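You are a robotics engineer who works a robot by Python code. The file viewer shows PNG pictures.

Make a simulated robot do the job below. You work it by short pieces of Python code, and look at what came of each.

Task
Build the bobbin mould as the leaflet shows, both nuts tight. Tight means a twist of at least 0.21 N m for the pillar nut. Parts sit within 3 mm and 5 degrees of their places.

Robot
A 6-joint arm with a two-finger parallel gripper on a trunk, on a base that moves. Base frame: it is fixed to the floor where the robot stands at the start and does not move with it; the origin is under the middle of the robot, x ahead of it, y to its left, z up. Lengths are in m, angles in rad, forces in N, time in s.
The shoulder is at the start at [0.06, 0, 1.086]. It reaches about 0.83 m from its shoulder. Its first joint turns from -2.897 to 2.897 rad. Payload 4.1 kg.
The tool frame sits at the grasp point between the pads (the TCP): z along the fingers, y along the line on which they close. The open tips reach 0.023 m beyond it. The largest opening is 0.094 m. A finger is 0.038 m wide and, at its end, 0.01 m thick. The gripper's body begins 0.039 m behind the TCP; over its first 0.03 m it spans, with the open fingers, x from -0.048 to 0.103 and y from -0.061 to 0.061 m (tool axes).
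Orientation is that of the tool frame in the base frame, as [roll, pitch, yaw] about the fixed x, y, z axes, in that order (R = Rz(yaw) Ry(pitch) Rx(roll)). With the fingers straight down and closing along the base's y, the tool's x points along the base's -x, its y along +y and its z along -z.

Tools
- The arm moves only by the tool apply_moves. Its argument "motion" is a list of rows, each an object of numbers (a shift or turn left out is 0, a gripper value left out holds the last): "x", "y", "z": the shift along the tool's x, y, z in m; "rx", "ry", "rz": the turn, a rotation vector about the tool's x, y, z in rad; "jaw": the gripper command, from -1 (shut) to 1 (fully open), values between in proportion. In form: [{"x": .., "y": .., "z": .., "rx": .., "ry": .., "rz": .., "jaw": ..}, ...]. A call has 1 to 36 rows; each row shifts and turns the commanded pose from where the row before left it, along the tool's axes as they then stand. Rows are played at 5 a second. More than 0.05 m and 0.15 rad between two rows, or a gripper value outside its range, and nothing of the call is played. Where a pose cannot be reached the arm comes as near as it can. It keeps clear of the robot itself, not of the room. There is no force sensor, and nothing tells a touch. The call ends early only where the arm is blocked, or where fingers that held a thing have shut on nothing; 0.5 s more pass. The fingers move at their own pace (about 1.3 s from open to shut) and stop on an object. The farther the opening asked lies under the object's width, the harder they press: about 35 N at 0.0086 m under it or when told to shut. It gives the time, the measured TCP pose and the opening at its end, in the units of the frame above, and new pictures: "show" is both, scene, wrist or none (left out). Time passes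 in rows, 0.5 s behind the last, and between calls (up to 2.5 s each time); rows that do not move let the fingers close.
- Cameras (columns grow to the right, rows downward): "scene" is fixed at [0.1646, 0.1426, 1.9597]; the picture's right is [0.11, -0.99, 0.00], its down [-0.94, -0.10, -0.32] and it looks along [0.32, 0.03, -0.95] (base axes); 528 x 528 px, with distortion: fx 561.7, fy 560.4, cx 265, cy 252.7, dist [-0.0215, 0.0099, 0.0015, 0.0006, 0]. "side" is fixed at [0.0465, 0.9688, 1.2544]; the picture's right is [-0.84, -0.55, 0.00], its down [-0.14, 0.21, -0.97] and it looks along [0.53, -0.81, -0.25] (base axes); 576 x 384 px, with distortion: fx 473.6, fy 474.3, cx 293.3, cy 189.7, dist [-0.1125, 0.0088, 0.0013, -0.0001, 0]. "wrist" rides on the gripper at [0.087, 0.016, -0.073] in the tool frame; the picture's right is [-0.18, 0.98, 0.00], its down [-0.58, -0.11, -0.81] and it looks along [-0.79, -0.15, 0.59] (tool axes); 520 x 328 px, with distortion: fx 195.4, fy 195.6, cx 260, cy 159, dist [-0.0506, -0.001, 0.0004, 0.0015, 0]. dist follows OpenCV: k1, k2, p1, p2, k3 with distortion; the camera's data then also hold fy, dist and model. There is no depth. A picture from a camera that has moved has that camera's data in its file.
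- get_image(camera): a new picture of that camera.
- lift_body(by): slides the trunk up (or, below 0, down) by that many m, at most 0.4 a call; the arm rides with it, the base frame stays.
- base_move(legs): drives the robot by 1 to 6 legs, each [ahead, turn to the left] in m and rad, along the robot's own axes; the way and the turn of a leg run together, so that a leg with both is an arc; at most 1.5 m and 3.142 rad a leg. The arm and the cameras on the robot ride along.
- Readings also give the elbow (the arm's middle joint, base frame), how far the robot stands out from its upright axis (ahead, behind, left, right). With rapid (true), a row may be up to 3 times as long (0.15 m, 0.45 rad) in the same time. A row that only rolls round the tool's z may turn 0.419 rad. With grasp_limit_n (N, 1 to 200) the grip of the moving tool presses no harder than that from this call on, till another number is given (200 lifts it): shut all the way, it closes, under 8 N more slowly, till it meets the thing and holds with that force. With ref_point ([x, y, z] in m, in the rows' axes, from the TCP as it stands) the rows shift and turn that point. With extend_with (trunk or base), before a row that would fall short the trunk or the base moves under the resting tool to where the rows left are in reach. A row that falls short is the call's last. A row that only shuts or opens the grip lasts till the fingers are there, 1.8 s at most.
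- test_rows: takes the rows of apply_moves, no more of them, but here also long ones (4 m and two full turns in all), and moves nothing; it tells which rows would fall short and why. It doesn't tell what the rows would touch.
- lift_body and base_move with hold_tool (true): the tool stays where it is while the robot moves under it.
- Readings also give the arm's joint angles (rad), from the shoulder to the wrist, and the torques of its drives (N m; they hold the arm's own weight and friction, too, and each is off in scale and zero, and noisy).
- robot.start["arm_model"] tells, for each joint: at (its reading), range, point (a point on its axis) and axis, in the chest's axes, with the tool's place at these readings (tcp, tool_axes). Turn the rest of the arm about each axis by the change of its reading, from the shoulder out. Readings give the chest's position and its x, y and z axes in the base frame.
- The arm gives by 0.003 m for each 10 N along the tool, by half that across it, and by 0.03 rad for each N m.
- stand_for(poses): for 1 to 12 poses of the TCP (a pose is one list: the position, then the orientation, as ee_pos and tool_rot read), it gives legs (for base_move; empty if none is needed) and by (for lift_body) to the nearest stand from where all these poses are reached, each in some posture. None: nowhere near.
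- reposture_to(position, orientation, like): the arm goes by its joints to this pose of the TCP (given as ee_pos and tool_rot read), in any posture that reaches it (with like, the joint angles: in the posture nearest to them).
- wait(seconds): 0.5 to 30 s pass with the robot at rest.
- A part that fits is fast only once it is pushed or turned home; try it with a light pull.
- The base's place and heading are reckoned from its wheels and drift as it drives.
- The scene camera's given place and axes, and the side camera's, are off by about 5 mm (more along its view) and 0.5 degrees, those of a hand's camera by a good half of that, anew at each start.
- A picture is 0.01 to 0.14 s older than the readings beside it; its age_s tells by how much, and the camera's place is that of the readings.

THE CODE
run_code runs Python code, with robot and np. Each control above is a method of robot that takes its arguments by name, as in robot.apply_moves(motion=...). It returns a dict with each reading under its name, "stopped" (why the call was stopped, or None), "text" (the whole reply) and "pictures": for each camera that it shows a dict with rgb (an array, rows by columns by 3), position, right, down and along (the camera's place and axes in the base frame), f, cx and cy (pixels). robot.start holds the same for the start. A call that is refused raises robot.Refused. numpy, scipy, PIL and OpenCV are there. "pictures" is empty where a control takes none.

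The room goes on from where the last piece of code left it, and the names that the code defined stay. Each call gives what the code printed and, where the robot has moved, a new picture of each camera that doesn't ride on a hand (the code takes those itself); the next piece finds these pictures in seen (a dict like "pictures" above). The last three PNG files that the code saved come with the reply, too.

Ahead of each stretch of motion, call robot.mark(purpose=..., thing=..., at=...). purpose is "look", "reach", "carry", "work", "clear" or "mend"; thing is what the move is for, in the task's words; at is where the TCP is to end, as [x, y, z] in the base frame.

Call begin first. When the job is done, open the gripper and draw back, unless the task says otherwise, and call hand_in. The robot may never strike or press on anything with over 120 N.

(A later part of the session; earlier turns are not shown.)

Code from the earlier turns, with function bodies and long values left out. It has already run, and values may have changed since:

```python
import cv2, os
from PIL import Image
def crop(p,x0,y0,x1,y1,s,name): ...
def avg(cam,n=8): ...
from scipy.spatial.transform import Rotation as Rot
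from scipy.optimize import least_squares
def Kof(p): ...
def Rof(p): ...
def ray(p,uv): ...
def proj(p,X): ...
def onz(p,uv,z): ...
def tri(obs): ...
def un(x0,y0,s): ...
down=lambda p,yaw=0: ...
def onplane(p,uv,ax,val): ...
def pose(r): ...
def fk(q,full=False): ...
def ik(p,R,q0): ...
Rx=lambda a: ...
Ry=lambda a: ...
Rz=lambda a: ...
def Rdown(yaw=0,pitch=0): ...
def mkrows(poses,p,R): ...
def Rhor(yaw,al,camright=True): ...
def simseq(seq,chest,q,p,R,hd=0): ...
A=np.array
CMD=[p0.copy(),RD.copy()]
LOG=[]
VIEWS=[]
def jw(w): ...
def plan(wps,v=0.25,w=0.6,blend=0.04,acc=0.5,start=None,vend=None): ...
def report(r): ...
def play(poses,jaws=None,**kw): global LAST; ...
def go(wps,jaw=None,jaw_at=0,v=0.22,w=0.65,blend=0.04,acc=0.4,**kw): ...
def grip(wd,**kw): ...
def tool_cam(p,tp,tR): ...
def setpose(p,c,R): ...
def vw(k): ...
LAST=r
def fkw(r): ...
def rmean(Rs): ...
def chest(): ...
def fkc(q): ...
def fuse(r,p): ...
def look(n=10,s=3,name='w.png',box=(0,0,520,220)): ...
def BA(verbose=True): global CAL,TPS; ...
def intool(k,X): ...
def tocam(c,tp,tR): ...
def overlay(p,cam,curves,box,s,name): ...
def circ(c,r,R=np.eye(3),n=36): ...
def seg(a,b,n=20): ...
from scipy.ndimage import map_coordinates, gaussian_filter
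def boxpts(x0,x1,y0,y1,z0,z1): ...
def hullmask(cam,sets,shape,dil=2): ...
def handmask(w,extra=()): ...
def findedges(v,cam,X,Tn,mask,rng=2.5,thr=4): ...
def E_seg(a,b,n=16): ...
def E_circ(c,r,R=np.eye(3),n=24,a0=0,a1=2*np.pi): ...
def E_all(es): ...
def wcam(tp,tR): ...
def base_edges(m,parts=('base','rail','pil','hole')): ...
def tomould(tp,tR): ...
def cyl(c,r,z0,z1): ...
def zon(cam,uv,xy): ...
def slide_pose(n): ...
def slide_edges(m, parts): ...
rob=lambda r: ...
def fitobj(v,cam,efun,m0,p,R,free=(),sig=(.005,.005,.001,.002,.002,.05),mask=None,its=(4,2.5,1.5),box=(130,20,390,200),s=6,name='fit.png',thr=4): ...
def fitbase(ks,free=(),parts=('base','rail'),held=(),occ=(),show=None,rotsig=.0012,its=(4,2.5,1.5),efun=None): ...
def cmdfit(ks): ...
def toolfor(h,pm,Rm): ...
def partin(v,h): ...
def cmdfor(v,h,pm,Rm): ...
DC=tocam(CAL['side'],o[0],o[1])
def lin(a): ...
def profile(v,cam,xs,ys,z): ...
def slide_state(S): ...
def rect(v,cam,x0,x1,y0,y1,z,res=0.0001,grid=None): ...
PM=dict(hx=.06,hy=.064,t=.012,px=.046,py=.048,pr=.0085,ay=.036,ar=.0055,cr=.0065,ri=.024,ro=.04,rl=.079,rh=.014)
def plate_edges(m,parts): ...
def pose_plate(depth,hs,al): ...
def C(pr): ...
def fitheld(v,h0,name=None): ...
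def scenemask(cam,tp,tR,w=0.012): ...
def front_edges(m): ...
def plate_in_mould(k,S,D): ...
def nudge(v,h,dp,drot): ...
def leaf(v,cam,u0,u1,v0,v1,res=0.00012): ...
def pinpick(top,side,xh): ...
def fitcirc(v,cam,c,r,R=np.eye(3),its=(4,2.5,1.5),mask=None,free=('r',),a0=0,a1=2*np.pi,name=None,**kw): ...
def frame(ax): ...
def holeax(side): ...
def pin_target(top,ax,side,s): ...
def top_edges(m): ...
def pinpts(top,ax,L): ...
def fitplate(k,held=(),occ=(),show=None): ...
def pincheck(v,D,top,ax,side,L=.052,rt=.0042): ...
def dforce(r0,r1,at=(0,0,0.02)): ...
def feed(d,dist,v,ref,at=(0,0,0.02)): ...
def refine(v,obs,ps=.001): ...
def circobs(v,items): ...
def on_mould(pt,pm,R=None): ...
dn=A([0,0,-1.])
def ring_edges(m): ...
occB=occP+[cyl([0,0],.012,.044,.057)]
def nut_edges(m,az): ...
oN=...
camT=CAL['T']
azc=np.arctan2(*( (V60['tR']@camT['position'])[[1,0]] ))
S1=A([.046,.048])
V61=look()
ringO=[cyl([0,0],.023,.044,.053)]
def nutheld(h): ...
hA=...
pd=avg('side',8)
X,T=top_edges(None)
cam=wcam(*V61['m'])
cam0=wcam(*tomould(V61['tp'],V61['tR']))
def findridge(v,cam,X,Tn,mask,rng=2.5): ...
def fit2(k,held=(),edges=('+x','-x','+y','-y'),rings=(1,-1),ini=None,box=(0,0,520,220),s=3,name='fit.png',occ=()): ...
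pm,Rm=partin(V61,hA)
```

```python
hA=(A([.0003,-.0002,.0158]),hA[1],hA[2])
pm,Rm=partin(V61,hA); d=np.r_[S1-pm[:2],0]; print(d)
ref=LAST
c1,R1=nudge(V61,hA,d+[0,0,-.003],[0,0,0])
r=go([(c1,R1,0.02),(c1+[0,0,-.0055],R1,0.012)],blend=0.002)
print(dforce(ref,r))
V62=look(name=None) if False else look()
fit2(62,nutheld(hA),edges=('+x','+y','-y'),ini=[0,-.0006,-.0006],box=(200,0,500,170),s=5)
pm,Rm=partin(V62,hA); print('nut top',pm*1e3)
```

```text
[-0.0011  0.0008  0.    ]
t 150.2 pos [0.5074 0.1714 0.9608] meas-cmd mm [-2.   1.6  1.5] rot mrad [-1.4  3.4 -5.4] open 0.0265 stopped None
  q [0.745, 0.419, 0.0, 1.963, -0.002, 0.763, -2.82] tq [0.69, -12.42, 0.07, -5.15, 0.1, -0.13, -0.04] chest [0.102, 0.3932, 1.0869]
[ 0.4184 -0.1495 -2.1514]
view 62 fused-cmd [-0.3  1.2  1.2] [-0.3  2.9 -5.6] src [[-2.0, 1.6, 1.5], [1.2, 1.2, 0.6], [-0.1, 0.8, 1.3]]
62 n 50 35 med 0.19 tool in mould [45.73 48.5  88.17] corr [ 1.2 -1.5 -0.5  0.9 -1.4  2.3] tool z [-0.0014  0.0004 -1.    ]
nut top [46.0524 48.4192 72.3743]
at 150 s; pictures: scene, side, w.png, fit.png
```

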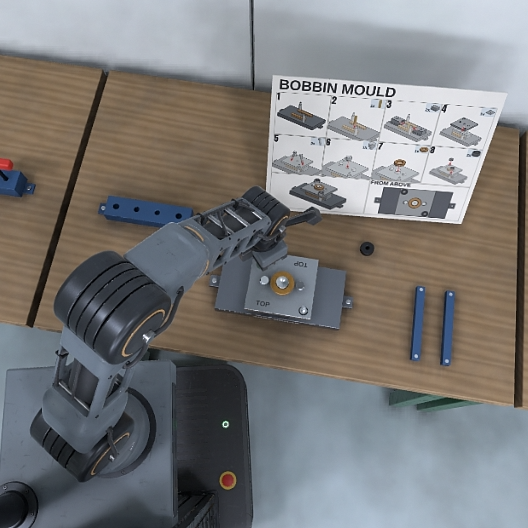

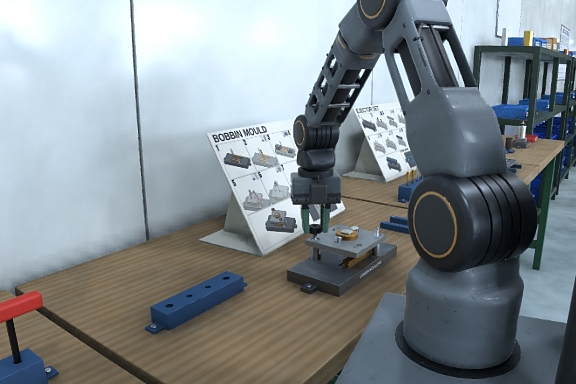

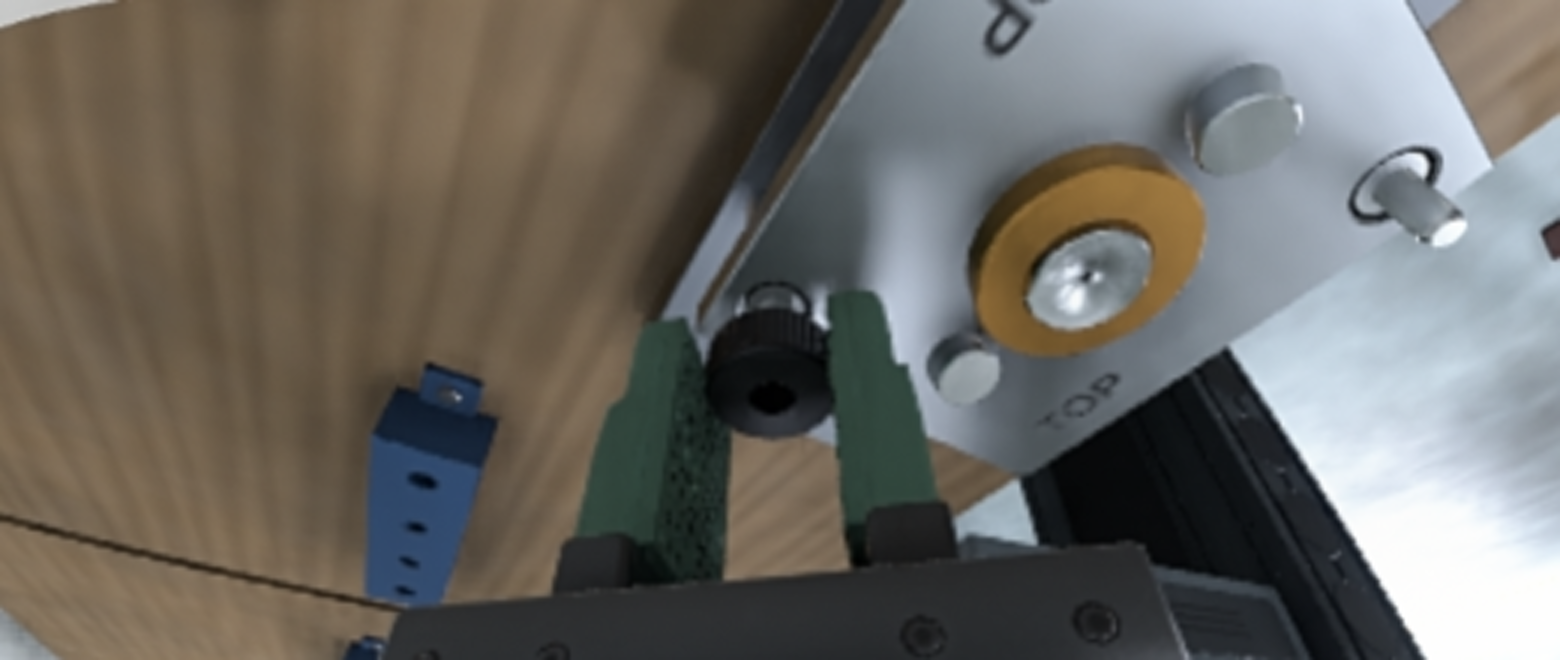

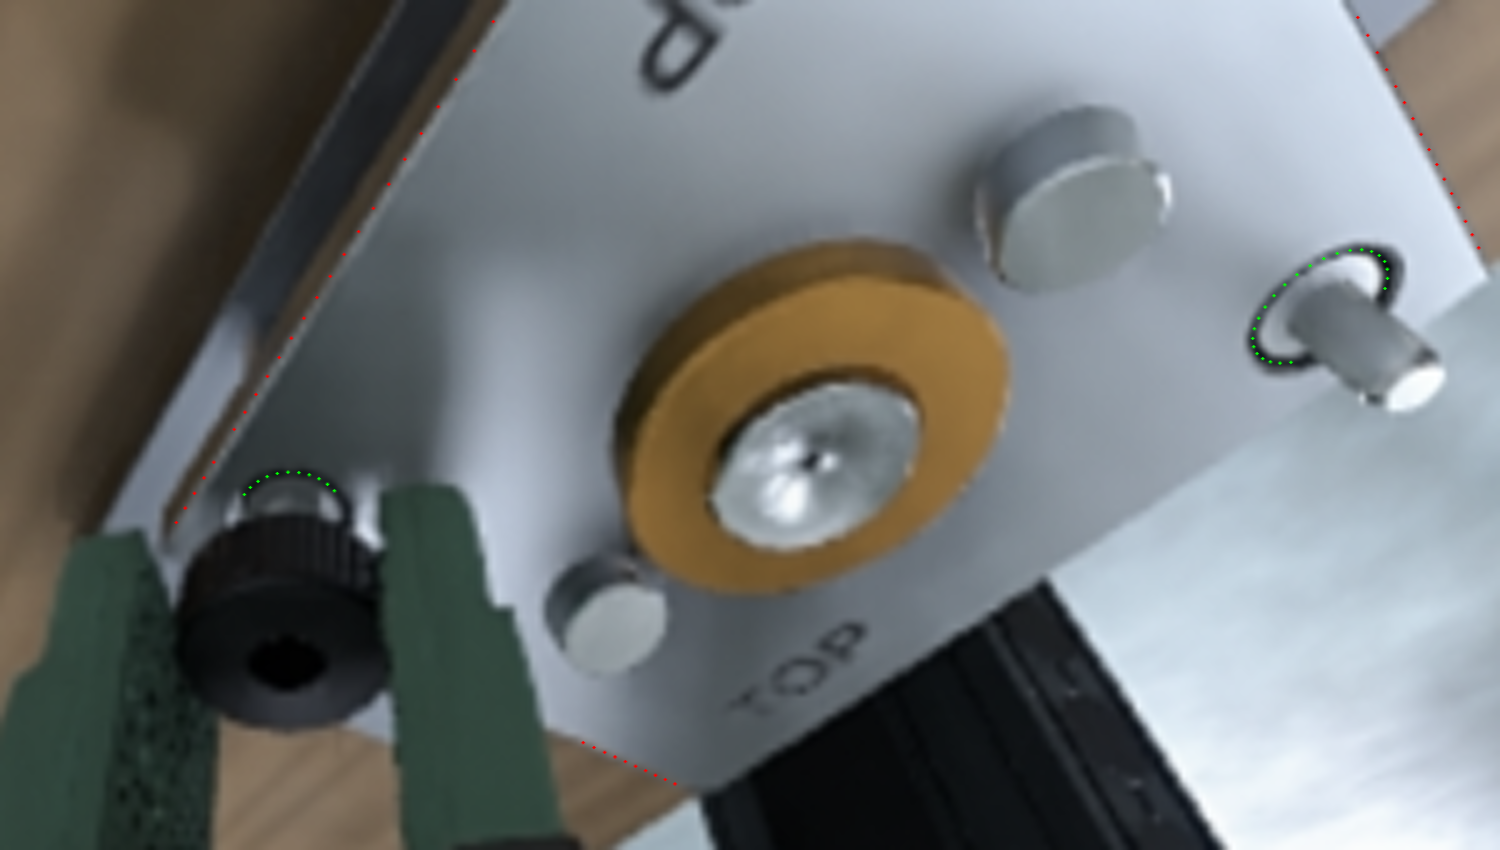

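```python
ref2=LAST
for i in range(7):
    f=feed(dn,0.0022,0.012,ref2)
    if abs(f[2])>3.5: break
V63=look()
fit2(63,nutheld(hA),edges=('+x','+y','-y'),ini=[0,-.0006,-.0006],box=(200,0,500,170),s=5)
h=fitobj(V63,camT,lambda m:nut_edges(m,azc),oN[2],hA[0],hA[1],free=(),sig=(.003,.003,.002,.01,.01,.001),name=None)
pm,Rm=partin(V63,hA); print('nut top',pm*1e3)
```

```text
t 150.8 pos [0.5088 0.1697 0.9584] meas-cmd mm [-0.6 -0.1  1.3] rot mrad [-1.4  3.4 -5.4] open 0.0265 stopped None
  q [0.745, 0.422, 0.0, 1.963, -0.002, 0.757, -2.822] tq [0.49, -12.66, 0.2, -5.37, 0.05, -0.07, 0.01] chest [0.1021, 0.3932, 1.0869]
  force [-0.2  0.1  0.9]
t 151.5 pos [0.509  0.1702 0.9554] meas-cmd mm [-0.4  0.4  0.5] rot mrad [-1.1  6.3 -5.4] open 0.0265 stopped None
  q [0.744, 0.431, 0.0, 1.962, -0.005, 0.754, -2.819] tq [-0.43, -12.83, 0.21, -5.86, 0.26, -0.32, 0.03] chest [0.1019, 0.3931, 1.0869]
  force [1.9 1.2 0.8]
t 152.1 pos [0.5093 0.1697 0.9551] meas-cmd mm [-0.1 -0.1  2.4] rot mrad [-1.4  3.4 -5.4] open 0.0265 stopped None
  q [0.745, 0.433, 0.0, 1.963, -0.003, 0.747, -2.822] tq [0.49, -12.52, 0.05, -5.54, 0.11, -0.12, -0.02] chest [0.102, 0.3931, 1.0869]
  force [0.3 0.2 0.7]
t 152.9 pos [0.5098 0.1707 0.953 ] meas-cmd mm [0.4 0.9 2.5] rot mrad [-2.7  5.  -5.4] open 0.0265 stopped None
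  q [0.744, 0.436, 0.0, 1.967, -0.003, 0.738, -2.82] tq [-0.8, -12.56, 0.04, -5.0, 0.28, 0.02, 0.03] chest [0.102, 0.3929, 1.0869]
  force [0.6 2.5 0.6]
t 153.4 pos [0.5088 0.1707 0.9502] meas-cmd mm [-0.6  0.9  1.9] rot mrad [-3.9  6.6 -5.4] open 0.0265 stopped None
  q [0.744, 0.442, 0.0, 1.965, -0.007, 0.738, -2.817] tq [-0.97, -11.98, 0.12, -5.48, 0.4, -0.45, 0.03] chest [0.1017, 0.393, 1.0869]
  force [ 3.   1.9 -1.6]
t 153.9 pos [0.5088 0.1707 0.9502] meas-cmd mm [-0.6  0.9  4.1] rot mrad [-3.9  6.6 -5.4] open 0.0265 stopped None
  q [0.744, 0.443, 0.0, 1.965, -0.007, 0.738, -2.817] tq [-0.58, -11.13, 0.22, -5.0, 0.37, -0.39, -0.01] chest [0.102, 0.3929, 1.0867]
  force [ 2.5  1.5 -3.3]
t 154.4 pos [0.5088 0.1707 0.9502] meas-cmd mm [-0.6  0.9  6.3] rot mrad [-3.9  6.6 -5.4] open 0.0265 stopped None
  q [0.745, 0.443, 0.0, 1.963, -0.007, 0.738, -2.817] tq [-0.36, -8.54, 0.12, -4.07, 0.4, -0.65, -0.03] chest [0.1018, 0.393, 1.0867]
  force [ 3.6  0.6 -9.7]
view 63 fused-cmd [-0.5  0.3  6.3] [-2.9  5.3 -4.7] src [[-0.6, 0.9, 6.3], [-1.4, 0.4, 6.0], [0.6, -0.4, 6.7]]
63 n 44 25 med 0.249 tool in mould [45.61 47.74 77.97] corr [ 1.2 -1.4 -0.5  0.5 -1.   0.2] tool z [-0.0041 -0.0027 -1.    ]
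n 34 med 0.214 {} p [ 0.002  -0.0003  0.0146] rot [ 3.1324 -0.0041 -2.8932]
nut top [45.8962 47.6072 62.1725]
at 154 s; pictures: scene, side, w.png, fit.png
```

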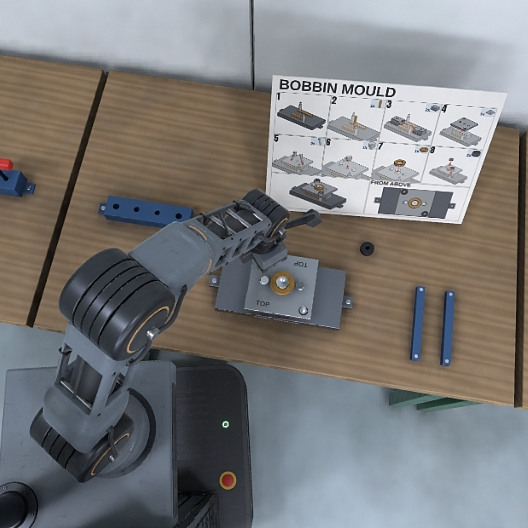

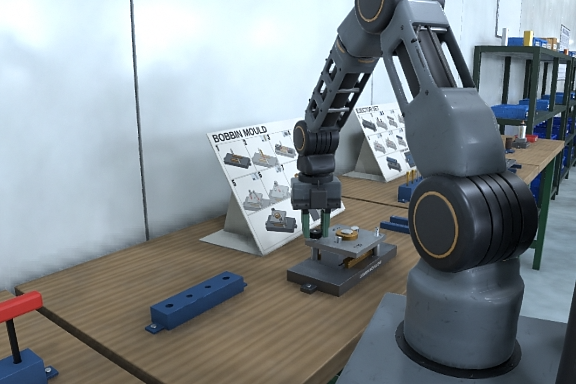

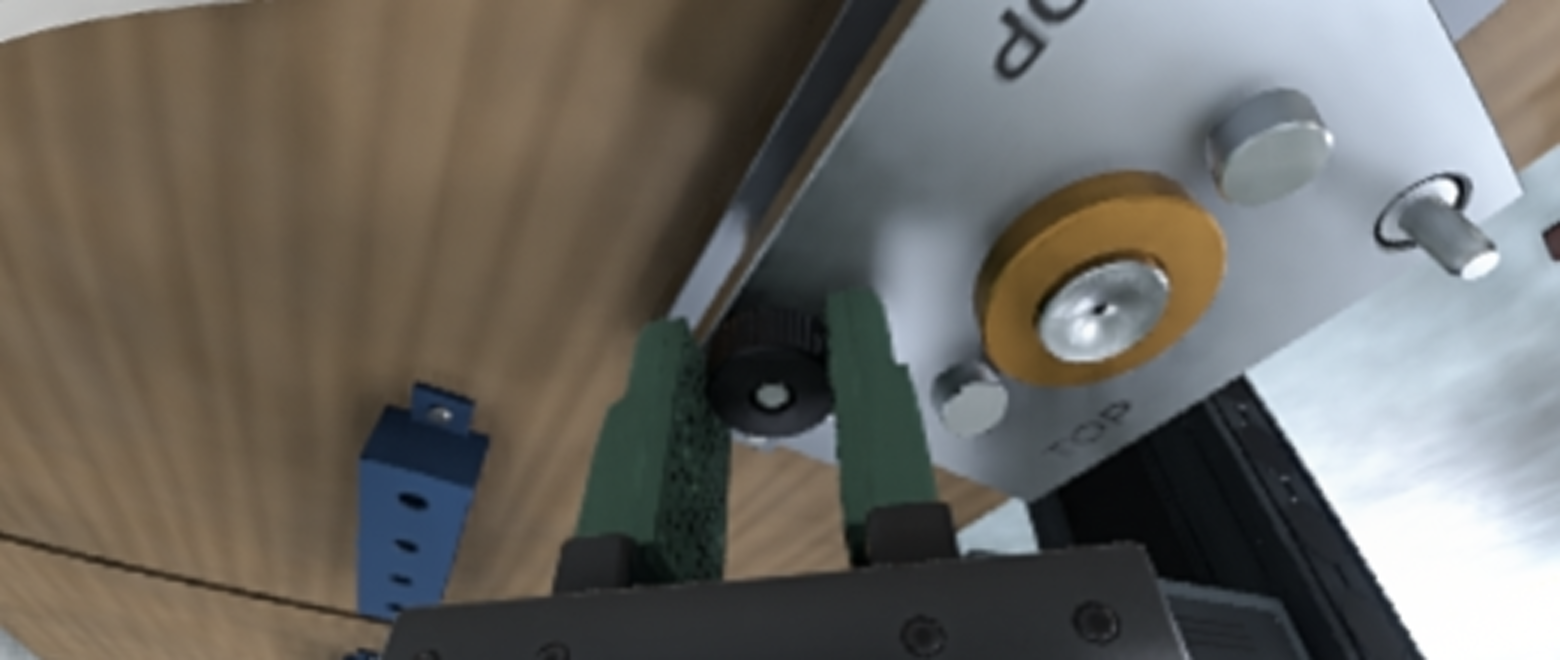

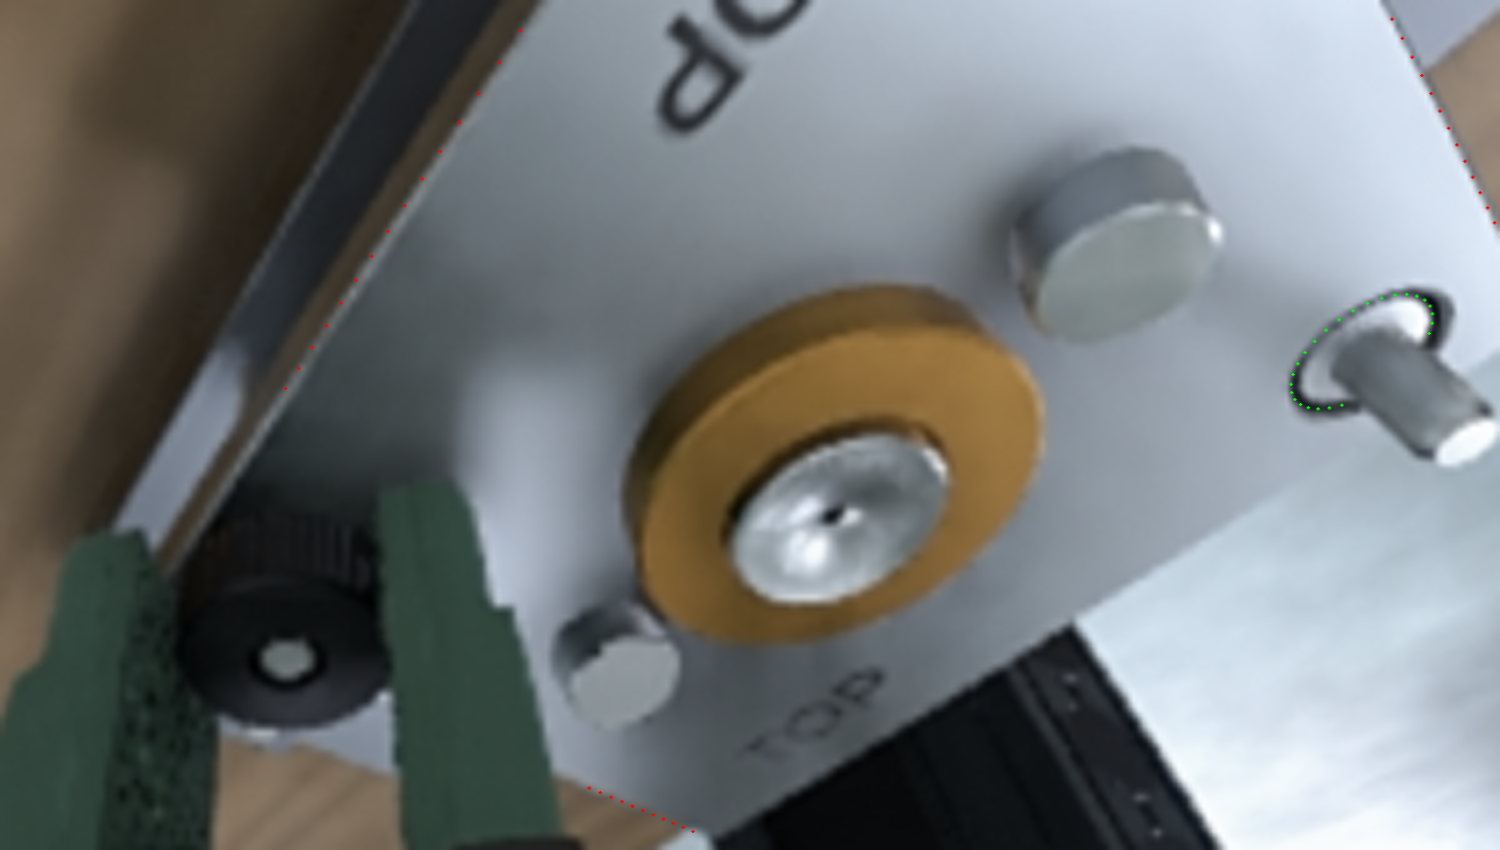

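```python
def roll(a,step=0.41,pre=None,post=None):
    n=int(np.ceil(abs(a)/step)); p,R=CMD[0].copy(),CMD[1].copy()
    rows=([dict(jaw=pre)] if pre is not None else [])+[dict(rz=a/n) for i in range(n)]+([dict(jaw=post)] if post is not None else [])
    return raw(rows)
def raw(rows,**kw):
    global LAST
    t=robot.test_rows(motion=rows)['text']
    if 'would fall short' in t: raise Exception(t)
    r=robot.apply_moves(motion=rows,**kw); p,R=CMD
    for w in rows:
        p=p+R@A([w.get(k,0) for k in 'xyz'],float); R=R@Rot.from_rotvec([w.get(k,0) for k in('rx','ry','rz')]).as_matrix()
    CMD[:]=[p,R]; LAST=r; LOG.append((p.copy(),R.copy(),{k:v for k,v in r.items() if k!='pictures'})); report(r)
    if r['stopped']: print(r['text'])
    return r
robot.mark(purpose='work',thing='first nut',at=on_mould([0,0,0],[*S1,0.072])[0].tolist())
r=roll(2.85); print(dforce(ref2,r))
V64=look()
fit2(64,nutheld(hA),ini=[0,-.0006,-.0006])
```

```text
t 156.3 pos [0.5107 0.1688 0.9495] meas-cmd mm [ 1.3 -1.   5.6] rot mrad [-8.5  1.1 -1.6] open 0.0265 stopped None
  q [0.744, 0.445, 0.0, 1.963, -0.01, 0.73, 0.033] tq [-2.07, -8.96, 0.06, -2.5, 0.73, 0.31, 0.01] chest [0.1019, 0.3925, 1.0866]
[ 0.9631  5.9932 -7.1573]
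view 64 fused-cmd [ 1.1 -1.   5.8] [-7.9  0.7 -2.3] src [[1.3, -1.0, 5.6], [0.5, -0.9, 5.9], [1.6, -1.0, 5.9]]
64 n 79 24 med 0.241 tool in mould [46.9  48.55 77.61] corr [ 0.8  0.6 -0.3  2.3  1.8  5.4] tool z [-0.002  -0.0057 -1.    ]
at 156 s; pictures: scene, side, w.png, fit.png
```

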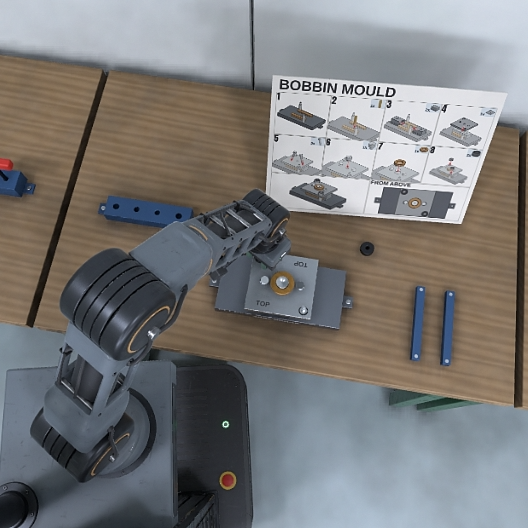

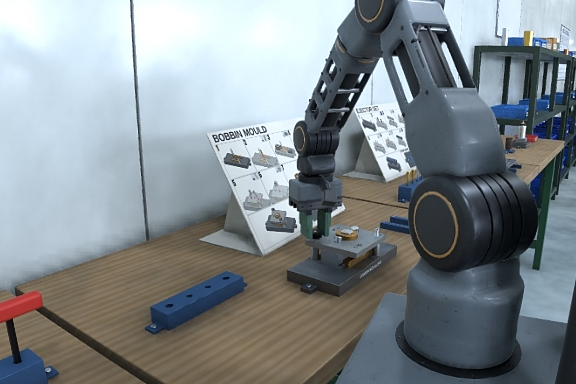

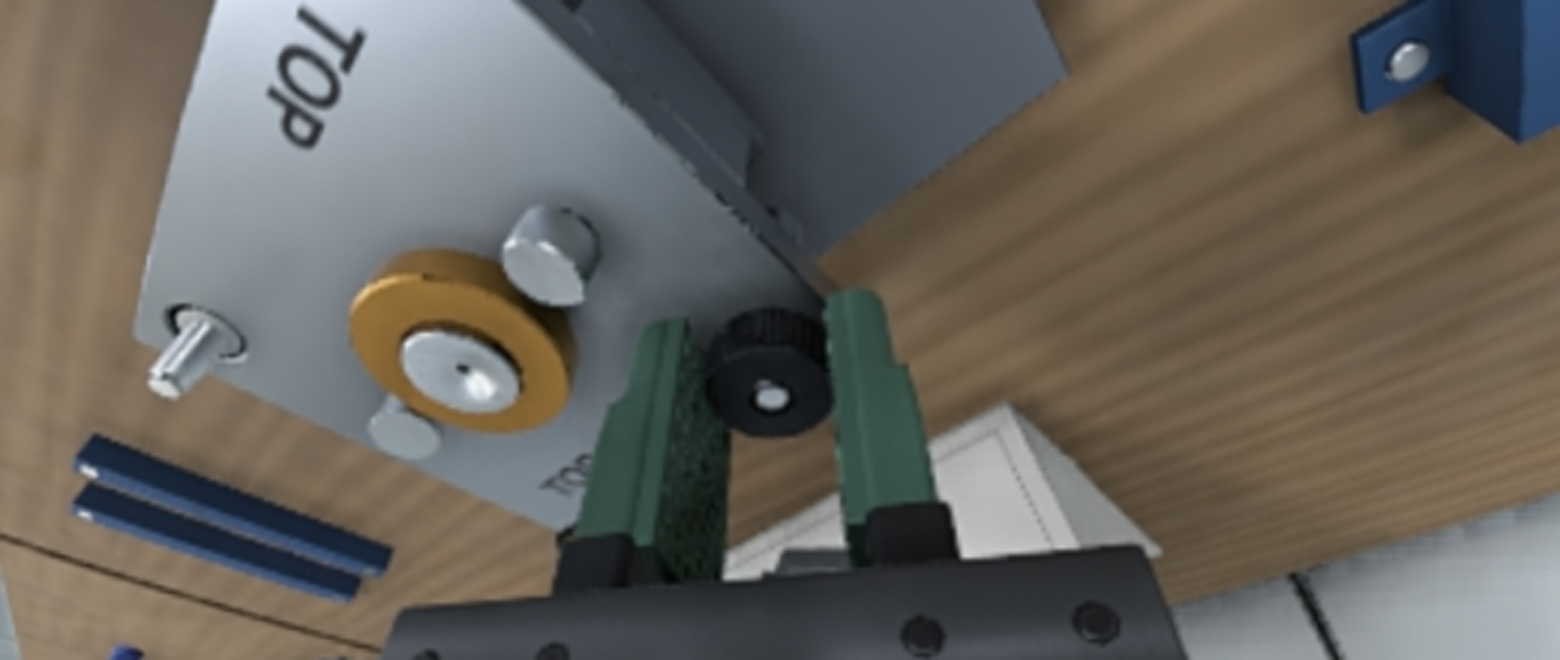

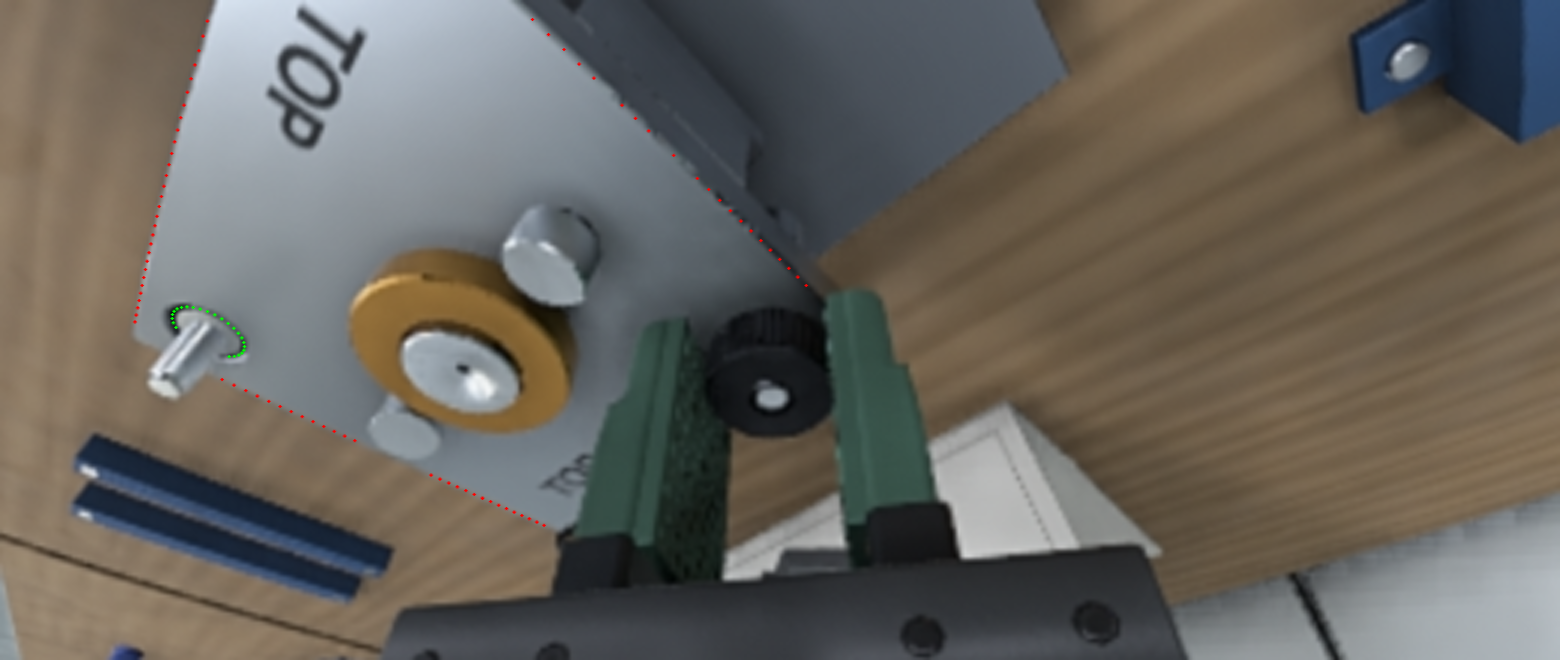

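```python
r=roll(2.85); print(dforce(ref2,r))
V65=look()
fit2(65,nutheld(hA),ini=[0,-.0006,-.0006],name='fit.png')
im=np.concatenate([cv2.resize(v['rgb'][95:155,228:288],None,fx=8,fy=8,interpolation=cv2.INTER_CUBIC) for v in(V63,V64,V65)],1); Image.fromarray((255*(im/255.)**.6).astype(np.uint8)).save('a.png')
```

```text
t 158.1 pos [0.5085 0.1696 0.9474] meas-cmd mm [-0.9 -0.2  3.5] rot mrad [0.4 6.2 3.4] open 0.0265 stopped None
  q [0.747, 0.447, 0.0, 1.963, -0.005, 0.737, 2.871] tq [-0.63, -9.86, 0.23, -4.6, 0.46, -0.34, 0.03] chest [0.102, 0.3927, 1.0866]
[ 2.6744  1.8399 -5.6323]
view 65 fused-cmd [-0.5 -0.3  4.5] [0.4 5.5 3.6] src [[-0.9, -0.2, 3.5], [-0.7, -0.0, 4.8], [-0.1, -0.7, 5.0]]
65 n 114 19 med 0.104 tool in mould [46.39 47.49 76.66] corr [ 2.  -1.   0.1  0.5  0.5  0.6] tool z [-0.006   0.0005 -1.    ]
at 158 s; pictures: scene, side, w.png, fit.png, a.png
```

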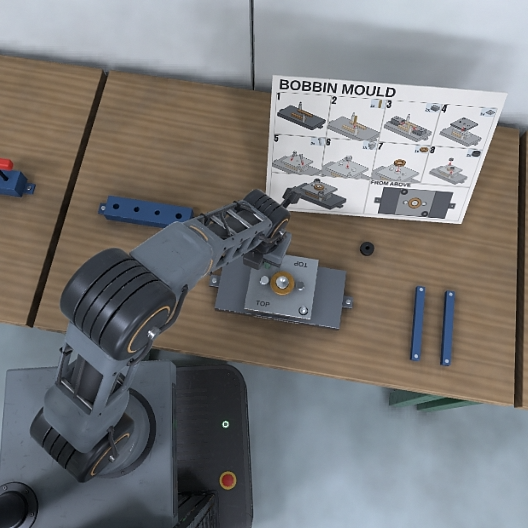

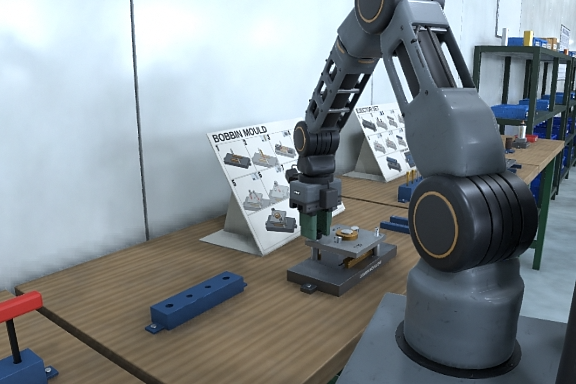

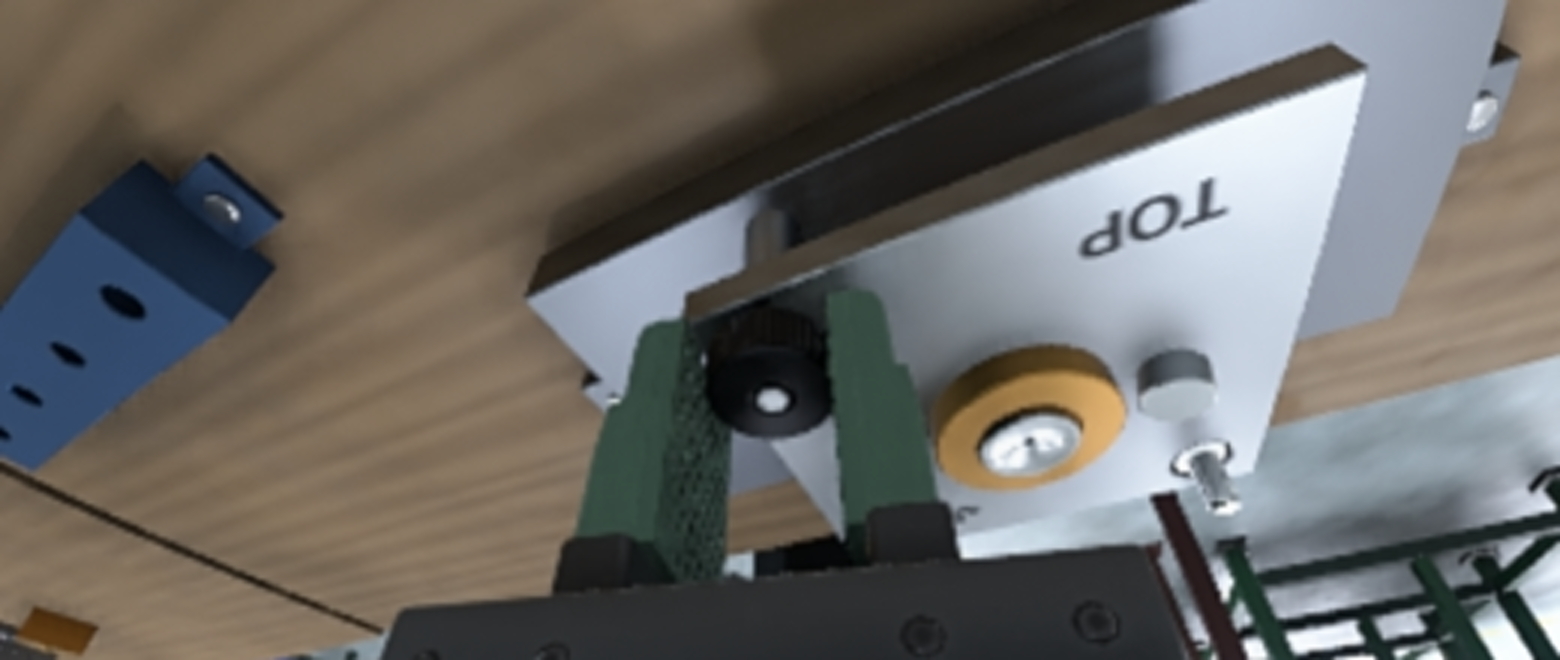

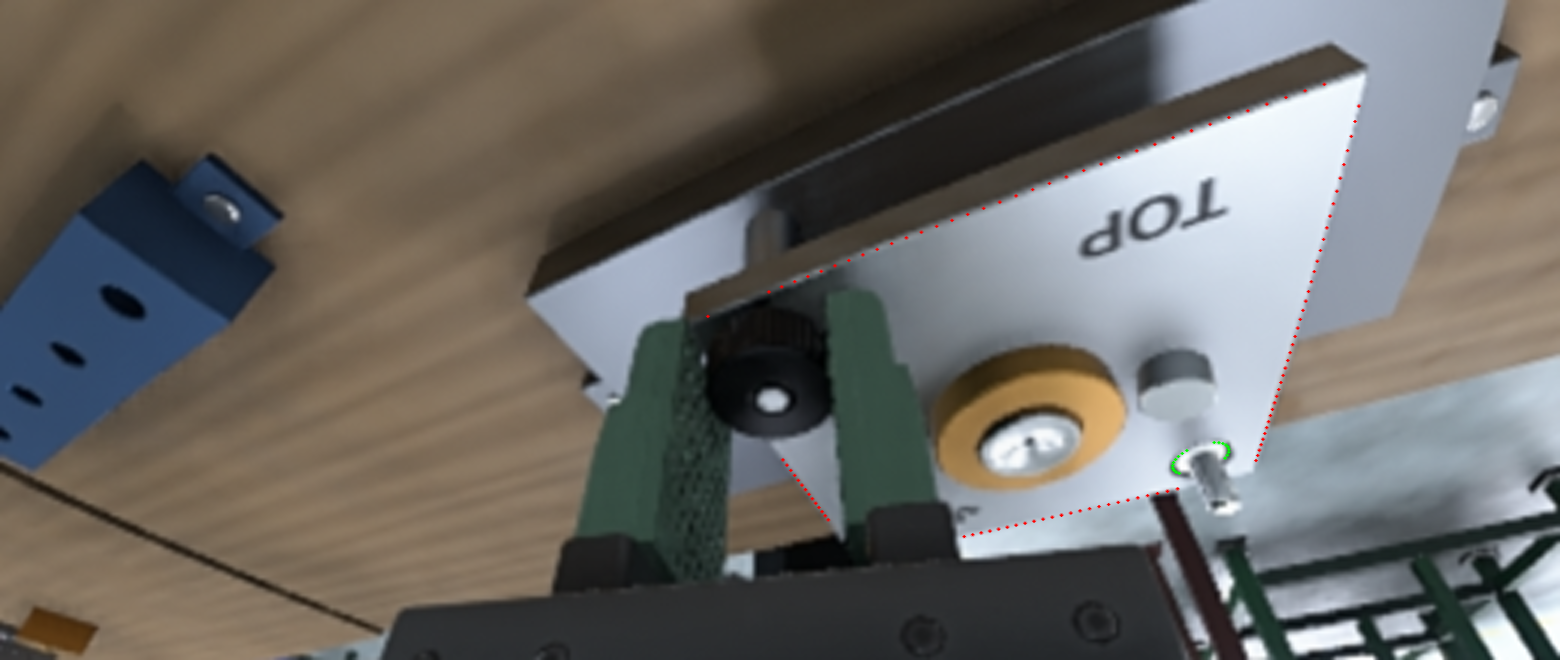

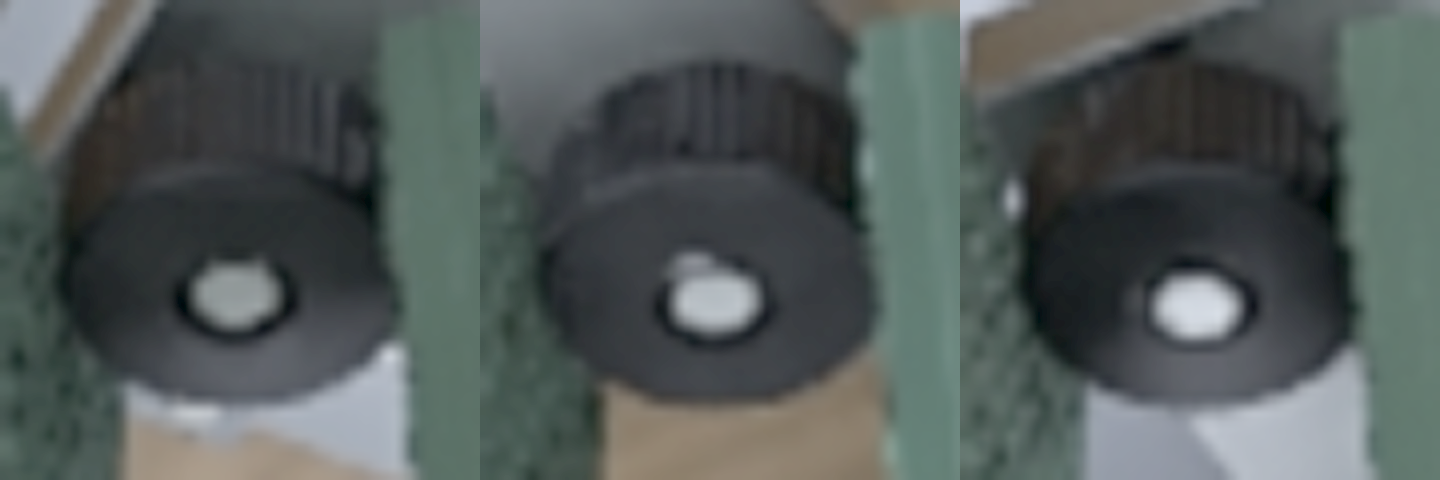

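```python
r=roll(-5.72,pre=jw(0.035),post=-1); print(dforce(ref2,r))
V66=look()
fit2(66,nutheld(hA),ini=[0.001,-.001,-.0005],name=None)
h=fitobj(V66,camT,lambda m:nut_edges(m,azc),oN[2],hA[0]+[0,0,-.003],hA[1],free=(),sig=(.0005,.003,.003,.01,.01,.001),box=(215,75,305,160),s=10)
```

```text
t 162.6 pos [0.5101 0.1685 0.9458] meas-cmd mm [ 0.7 -1.3  1.9] rot mrad [-4.3  3.7 -2.4] open 0.0269 stopped None
  q [0.745, 0.452, 0.0, 1.967, -0.007, 0.724, -2.84] tq [-0.53, -12.74, 0.08, -5.15, 0.37, -0.03, 0.04] chest [0.1024, 0.3926, 1.0866]
[0.79   2.4347 0.9403]
view 66 fused-cmd [ 0.2 -0.6  1.6] [-3.7  3.8 -2.2] src [[0.7, -1.3, 1.9], [-0.5, -0.4, 1.1], [0.3, -0.2, 1.9]]
66 n 78 25 med 0.179 tool in mould [46.19 47.03 73.07] corr [ 1.1 -1.2 -0.7 -0.1 -1.6 -0.8] tool z [-0.002 -0.004 -1.   ]
n 38 med 0.24 {} p [ 0.0006 -0.0006  0.0115] rot [ 3.1372  0.0097 -2.8931]
at 163 s; pictures: scene, side, w.png, fit.png
```

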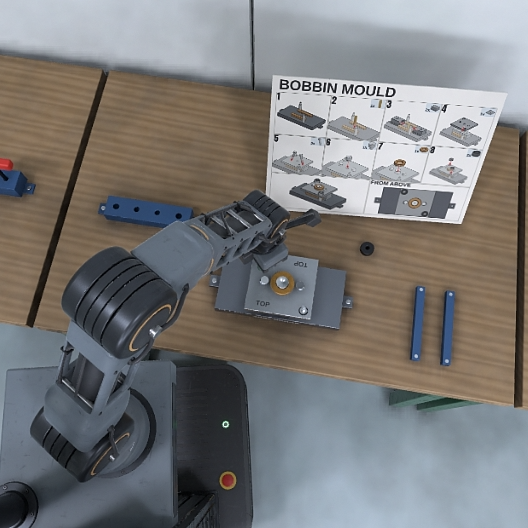

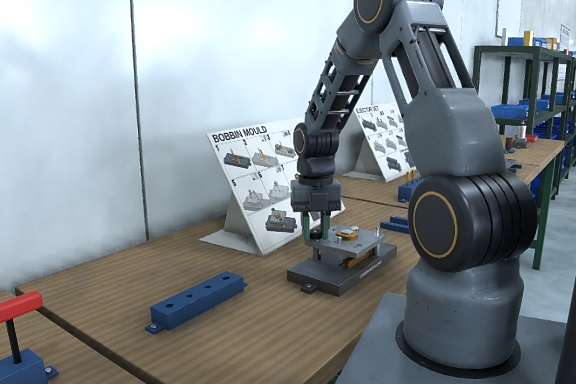

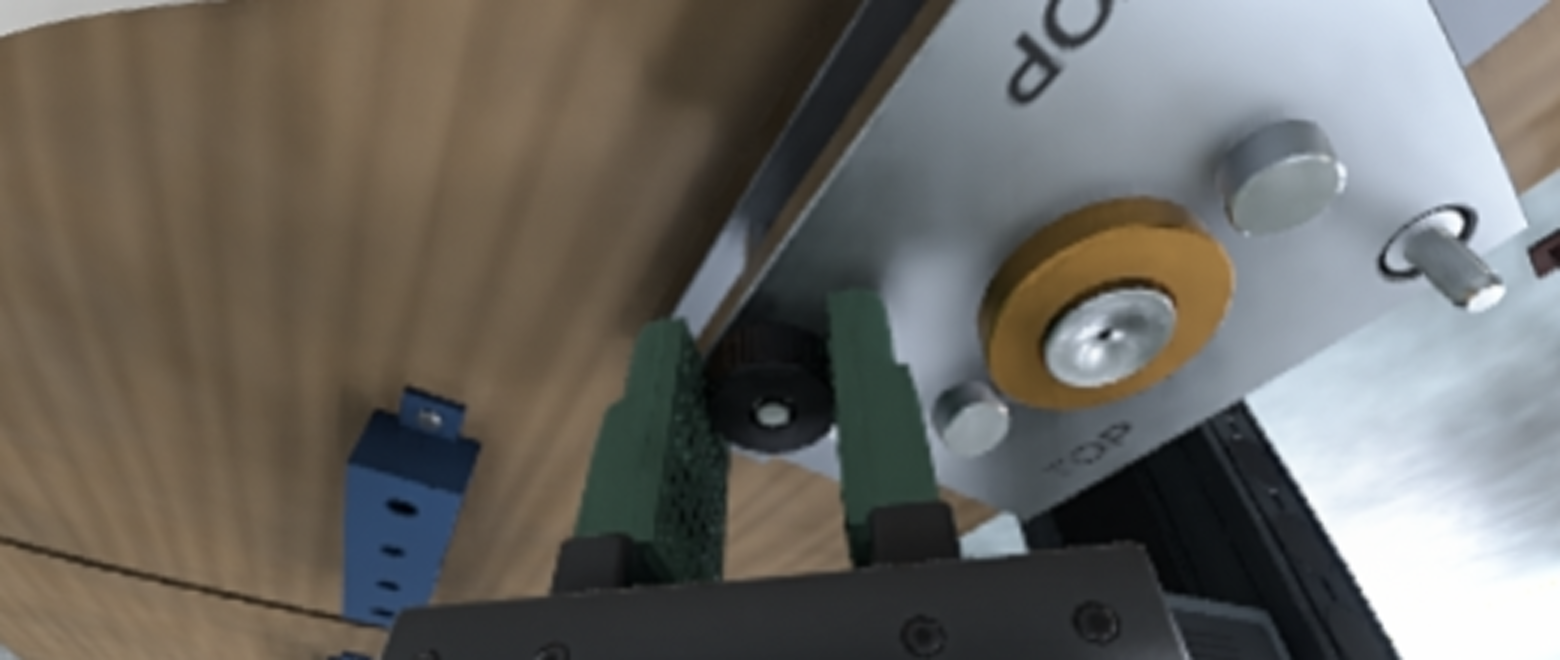

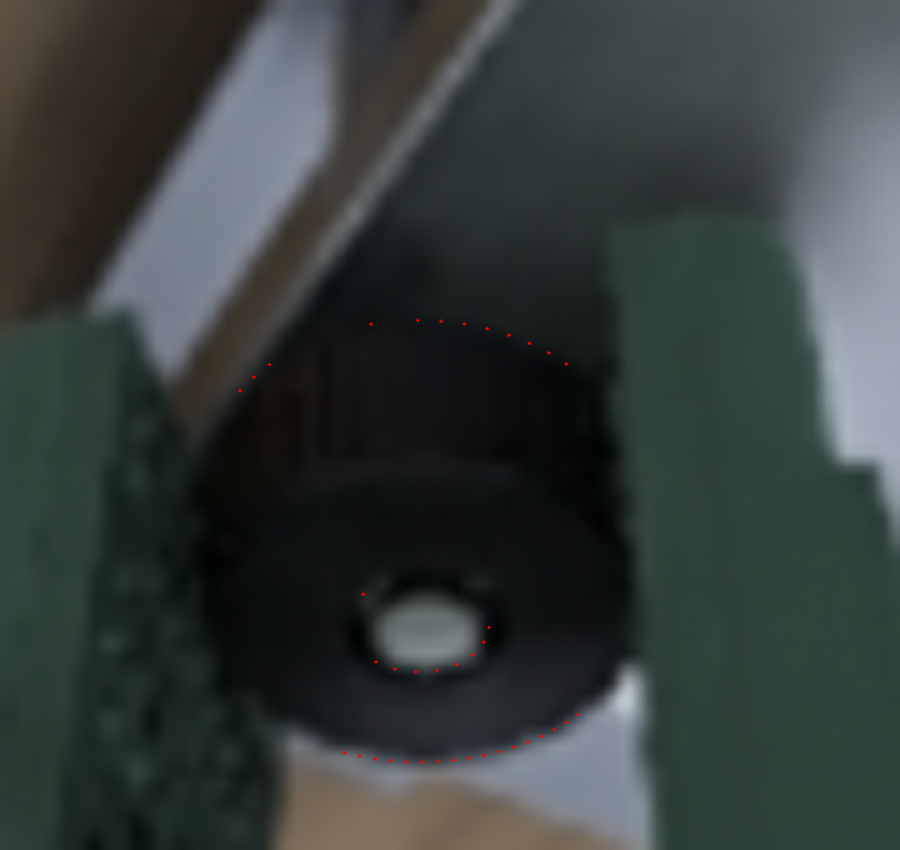

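```python
r=roll(5.72); print(dforce(ref2,r))
V67=look()
fit2(67,nutheld(hA),ini=[0.001,-.001,-.0005],name=None)
def strip(vs,name='a.png'):
    im=np.concatenate([cv2.resize(v['rgb'][95:160,228:288],None,fx=7,fy=7,interpolation=cv2.INTER_CUBIC) for v in vs],1); Image.fromarray((255*(im/255.)**.6).astype(np.uint8)).save(name)
strip([V65,V66,V67])
```

```text
t 165.9 pos [0.5095 0.1693 0.9445] meas-cmd mm [ 0.1 -0.5  0.6] rot mrad [-1.2 -1.7 -5.6] open 0.0269 stopped None
  q [0.747, 0.454, 0.0, 1.97, -0.002, 0.717, 2.876] tq [-1.53, -13.96, 0.16, -5.58, 0.54, -0.08, 0.04] chest [0.1024, 0.3924, 1.0866]
[1.7691 4.0433 3.2573]
view 67 fused-cmd [-0.1 -0.8  0.7] [-1.2 -1.8 -4.3] src [[0.1, -0.5, 0.6], [-0.3, -1.6, 1.1], [-0.1, -0.2, 0.3]]
67 n 105 19 med 0.165 tool in mould [46.92 47.35 72.27] corr [ 2.  -0.7 -0.5  1.1 -0.1  0.8] tool z [ 0.002 -0.    -1.   ]
at 166 s; pictures: scene, side, w.png, a.png
```

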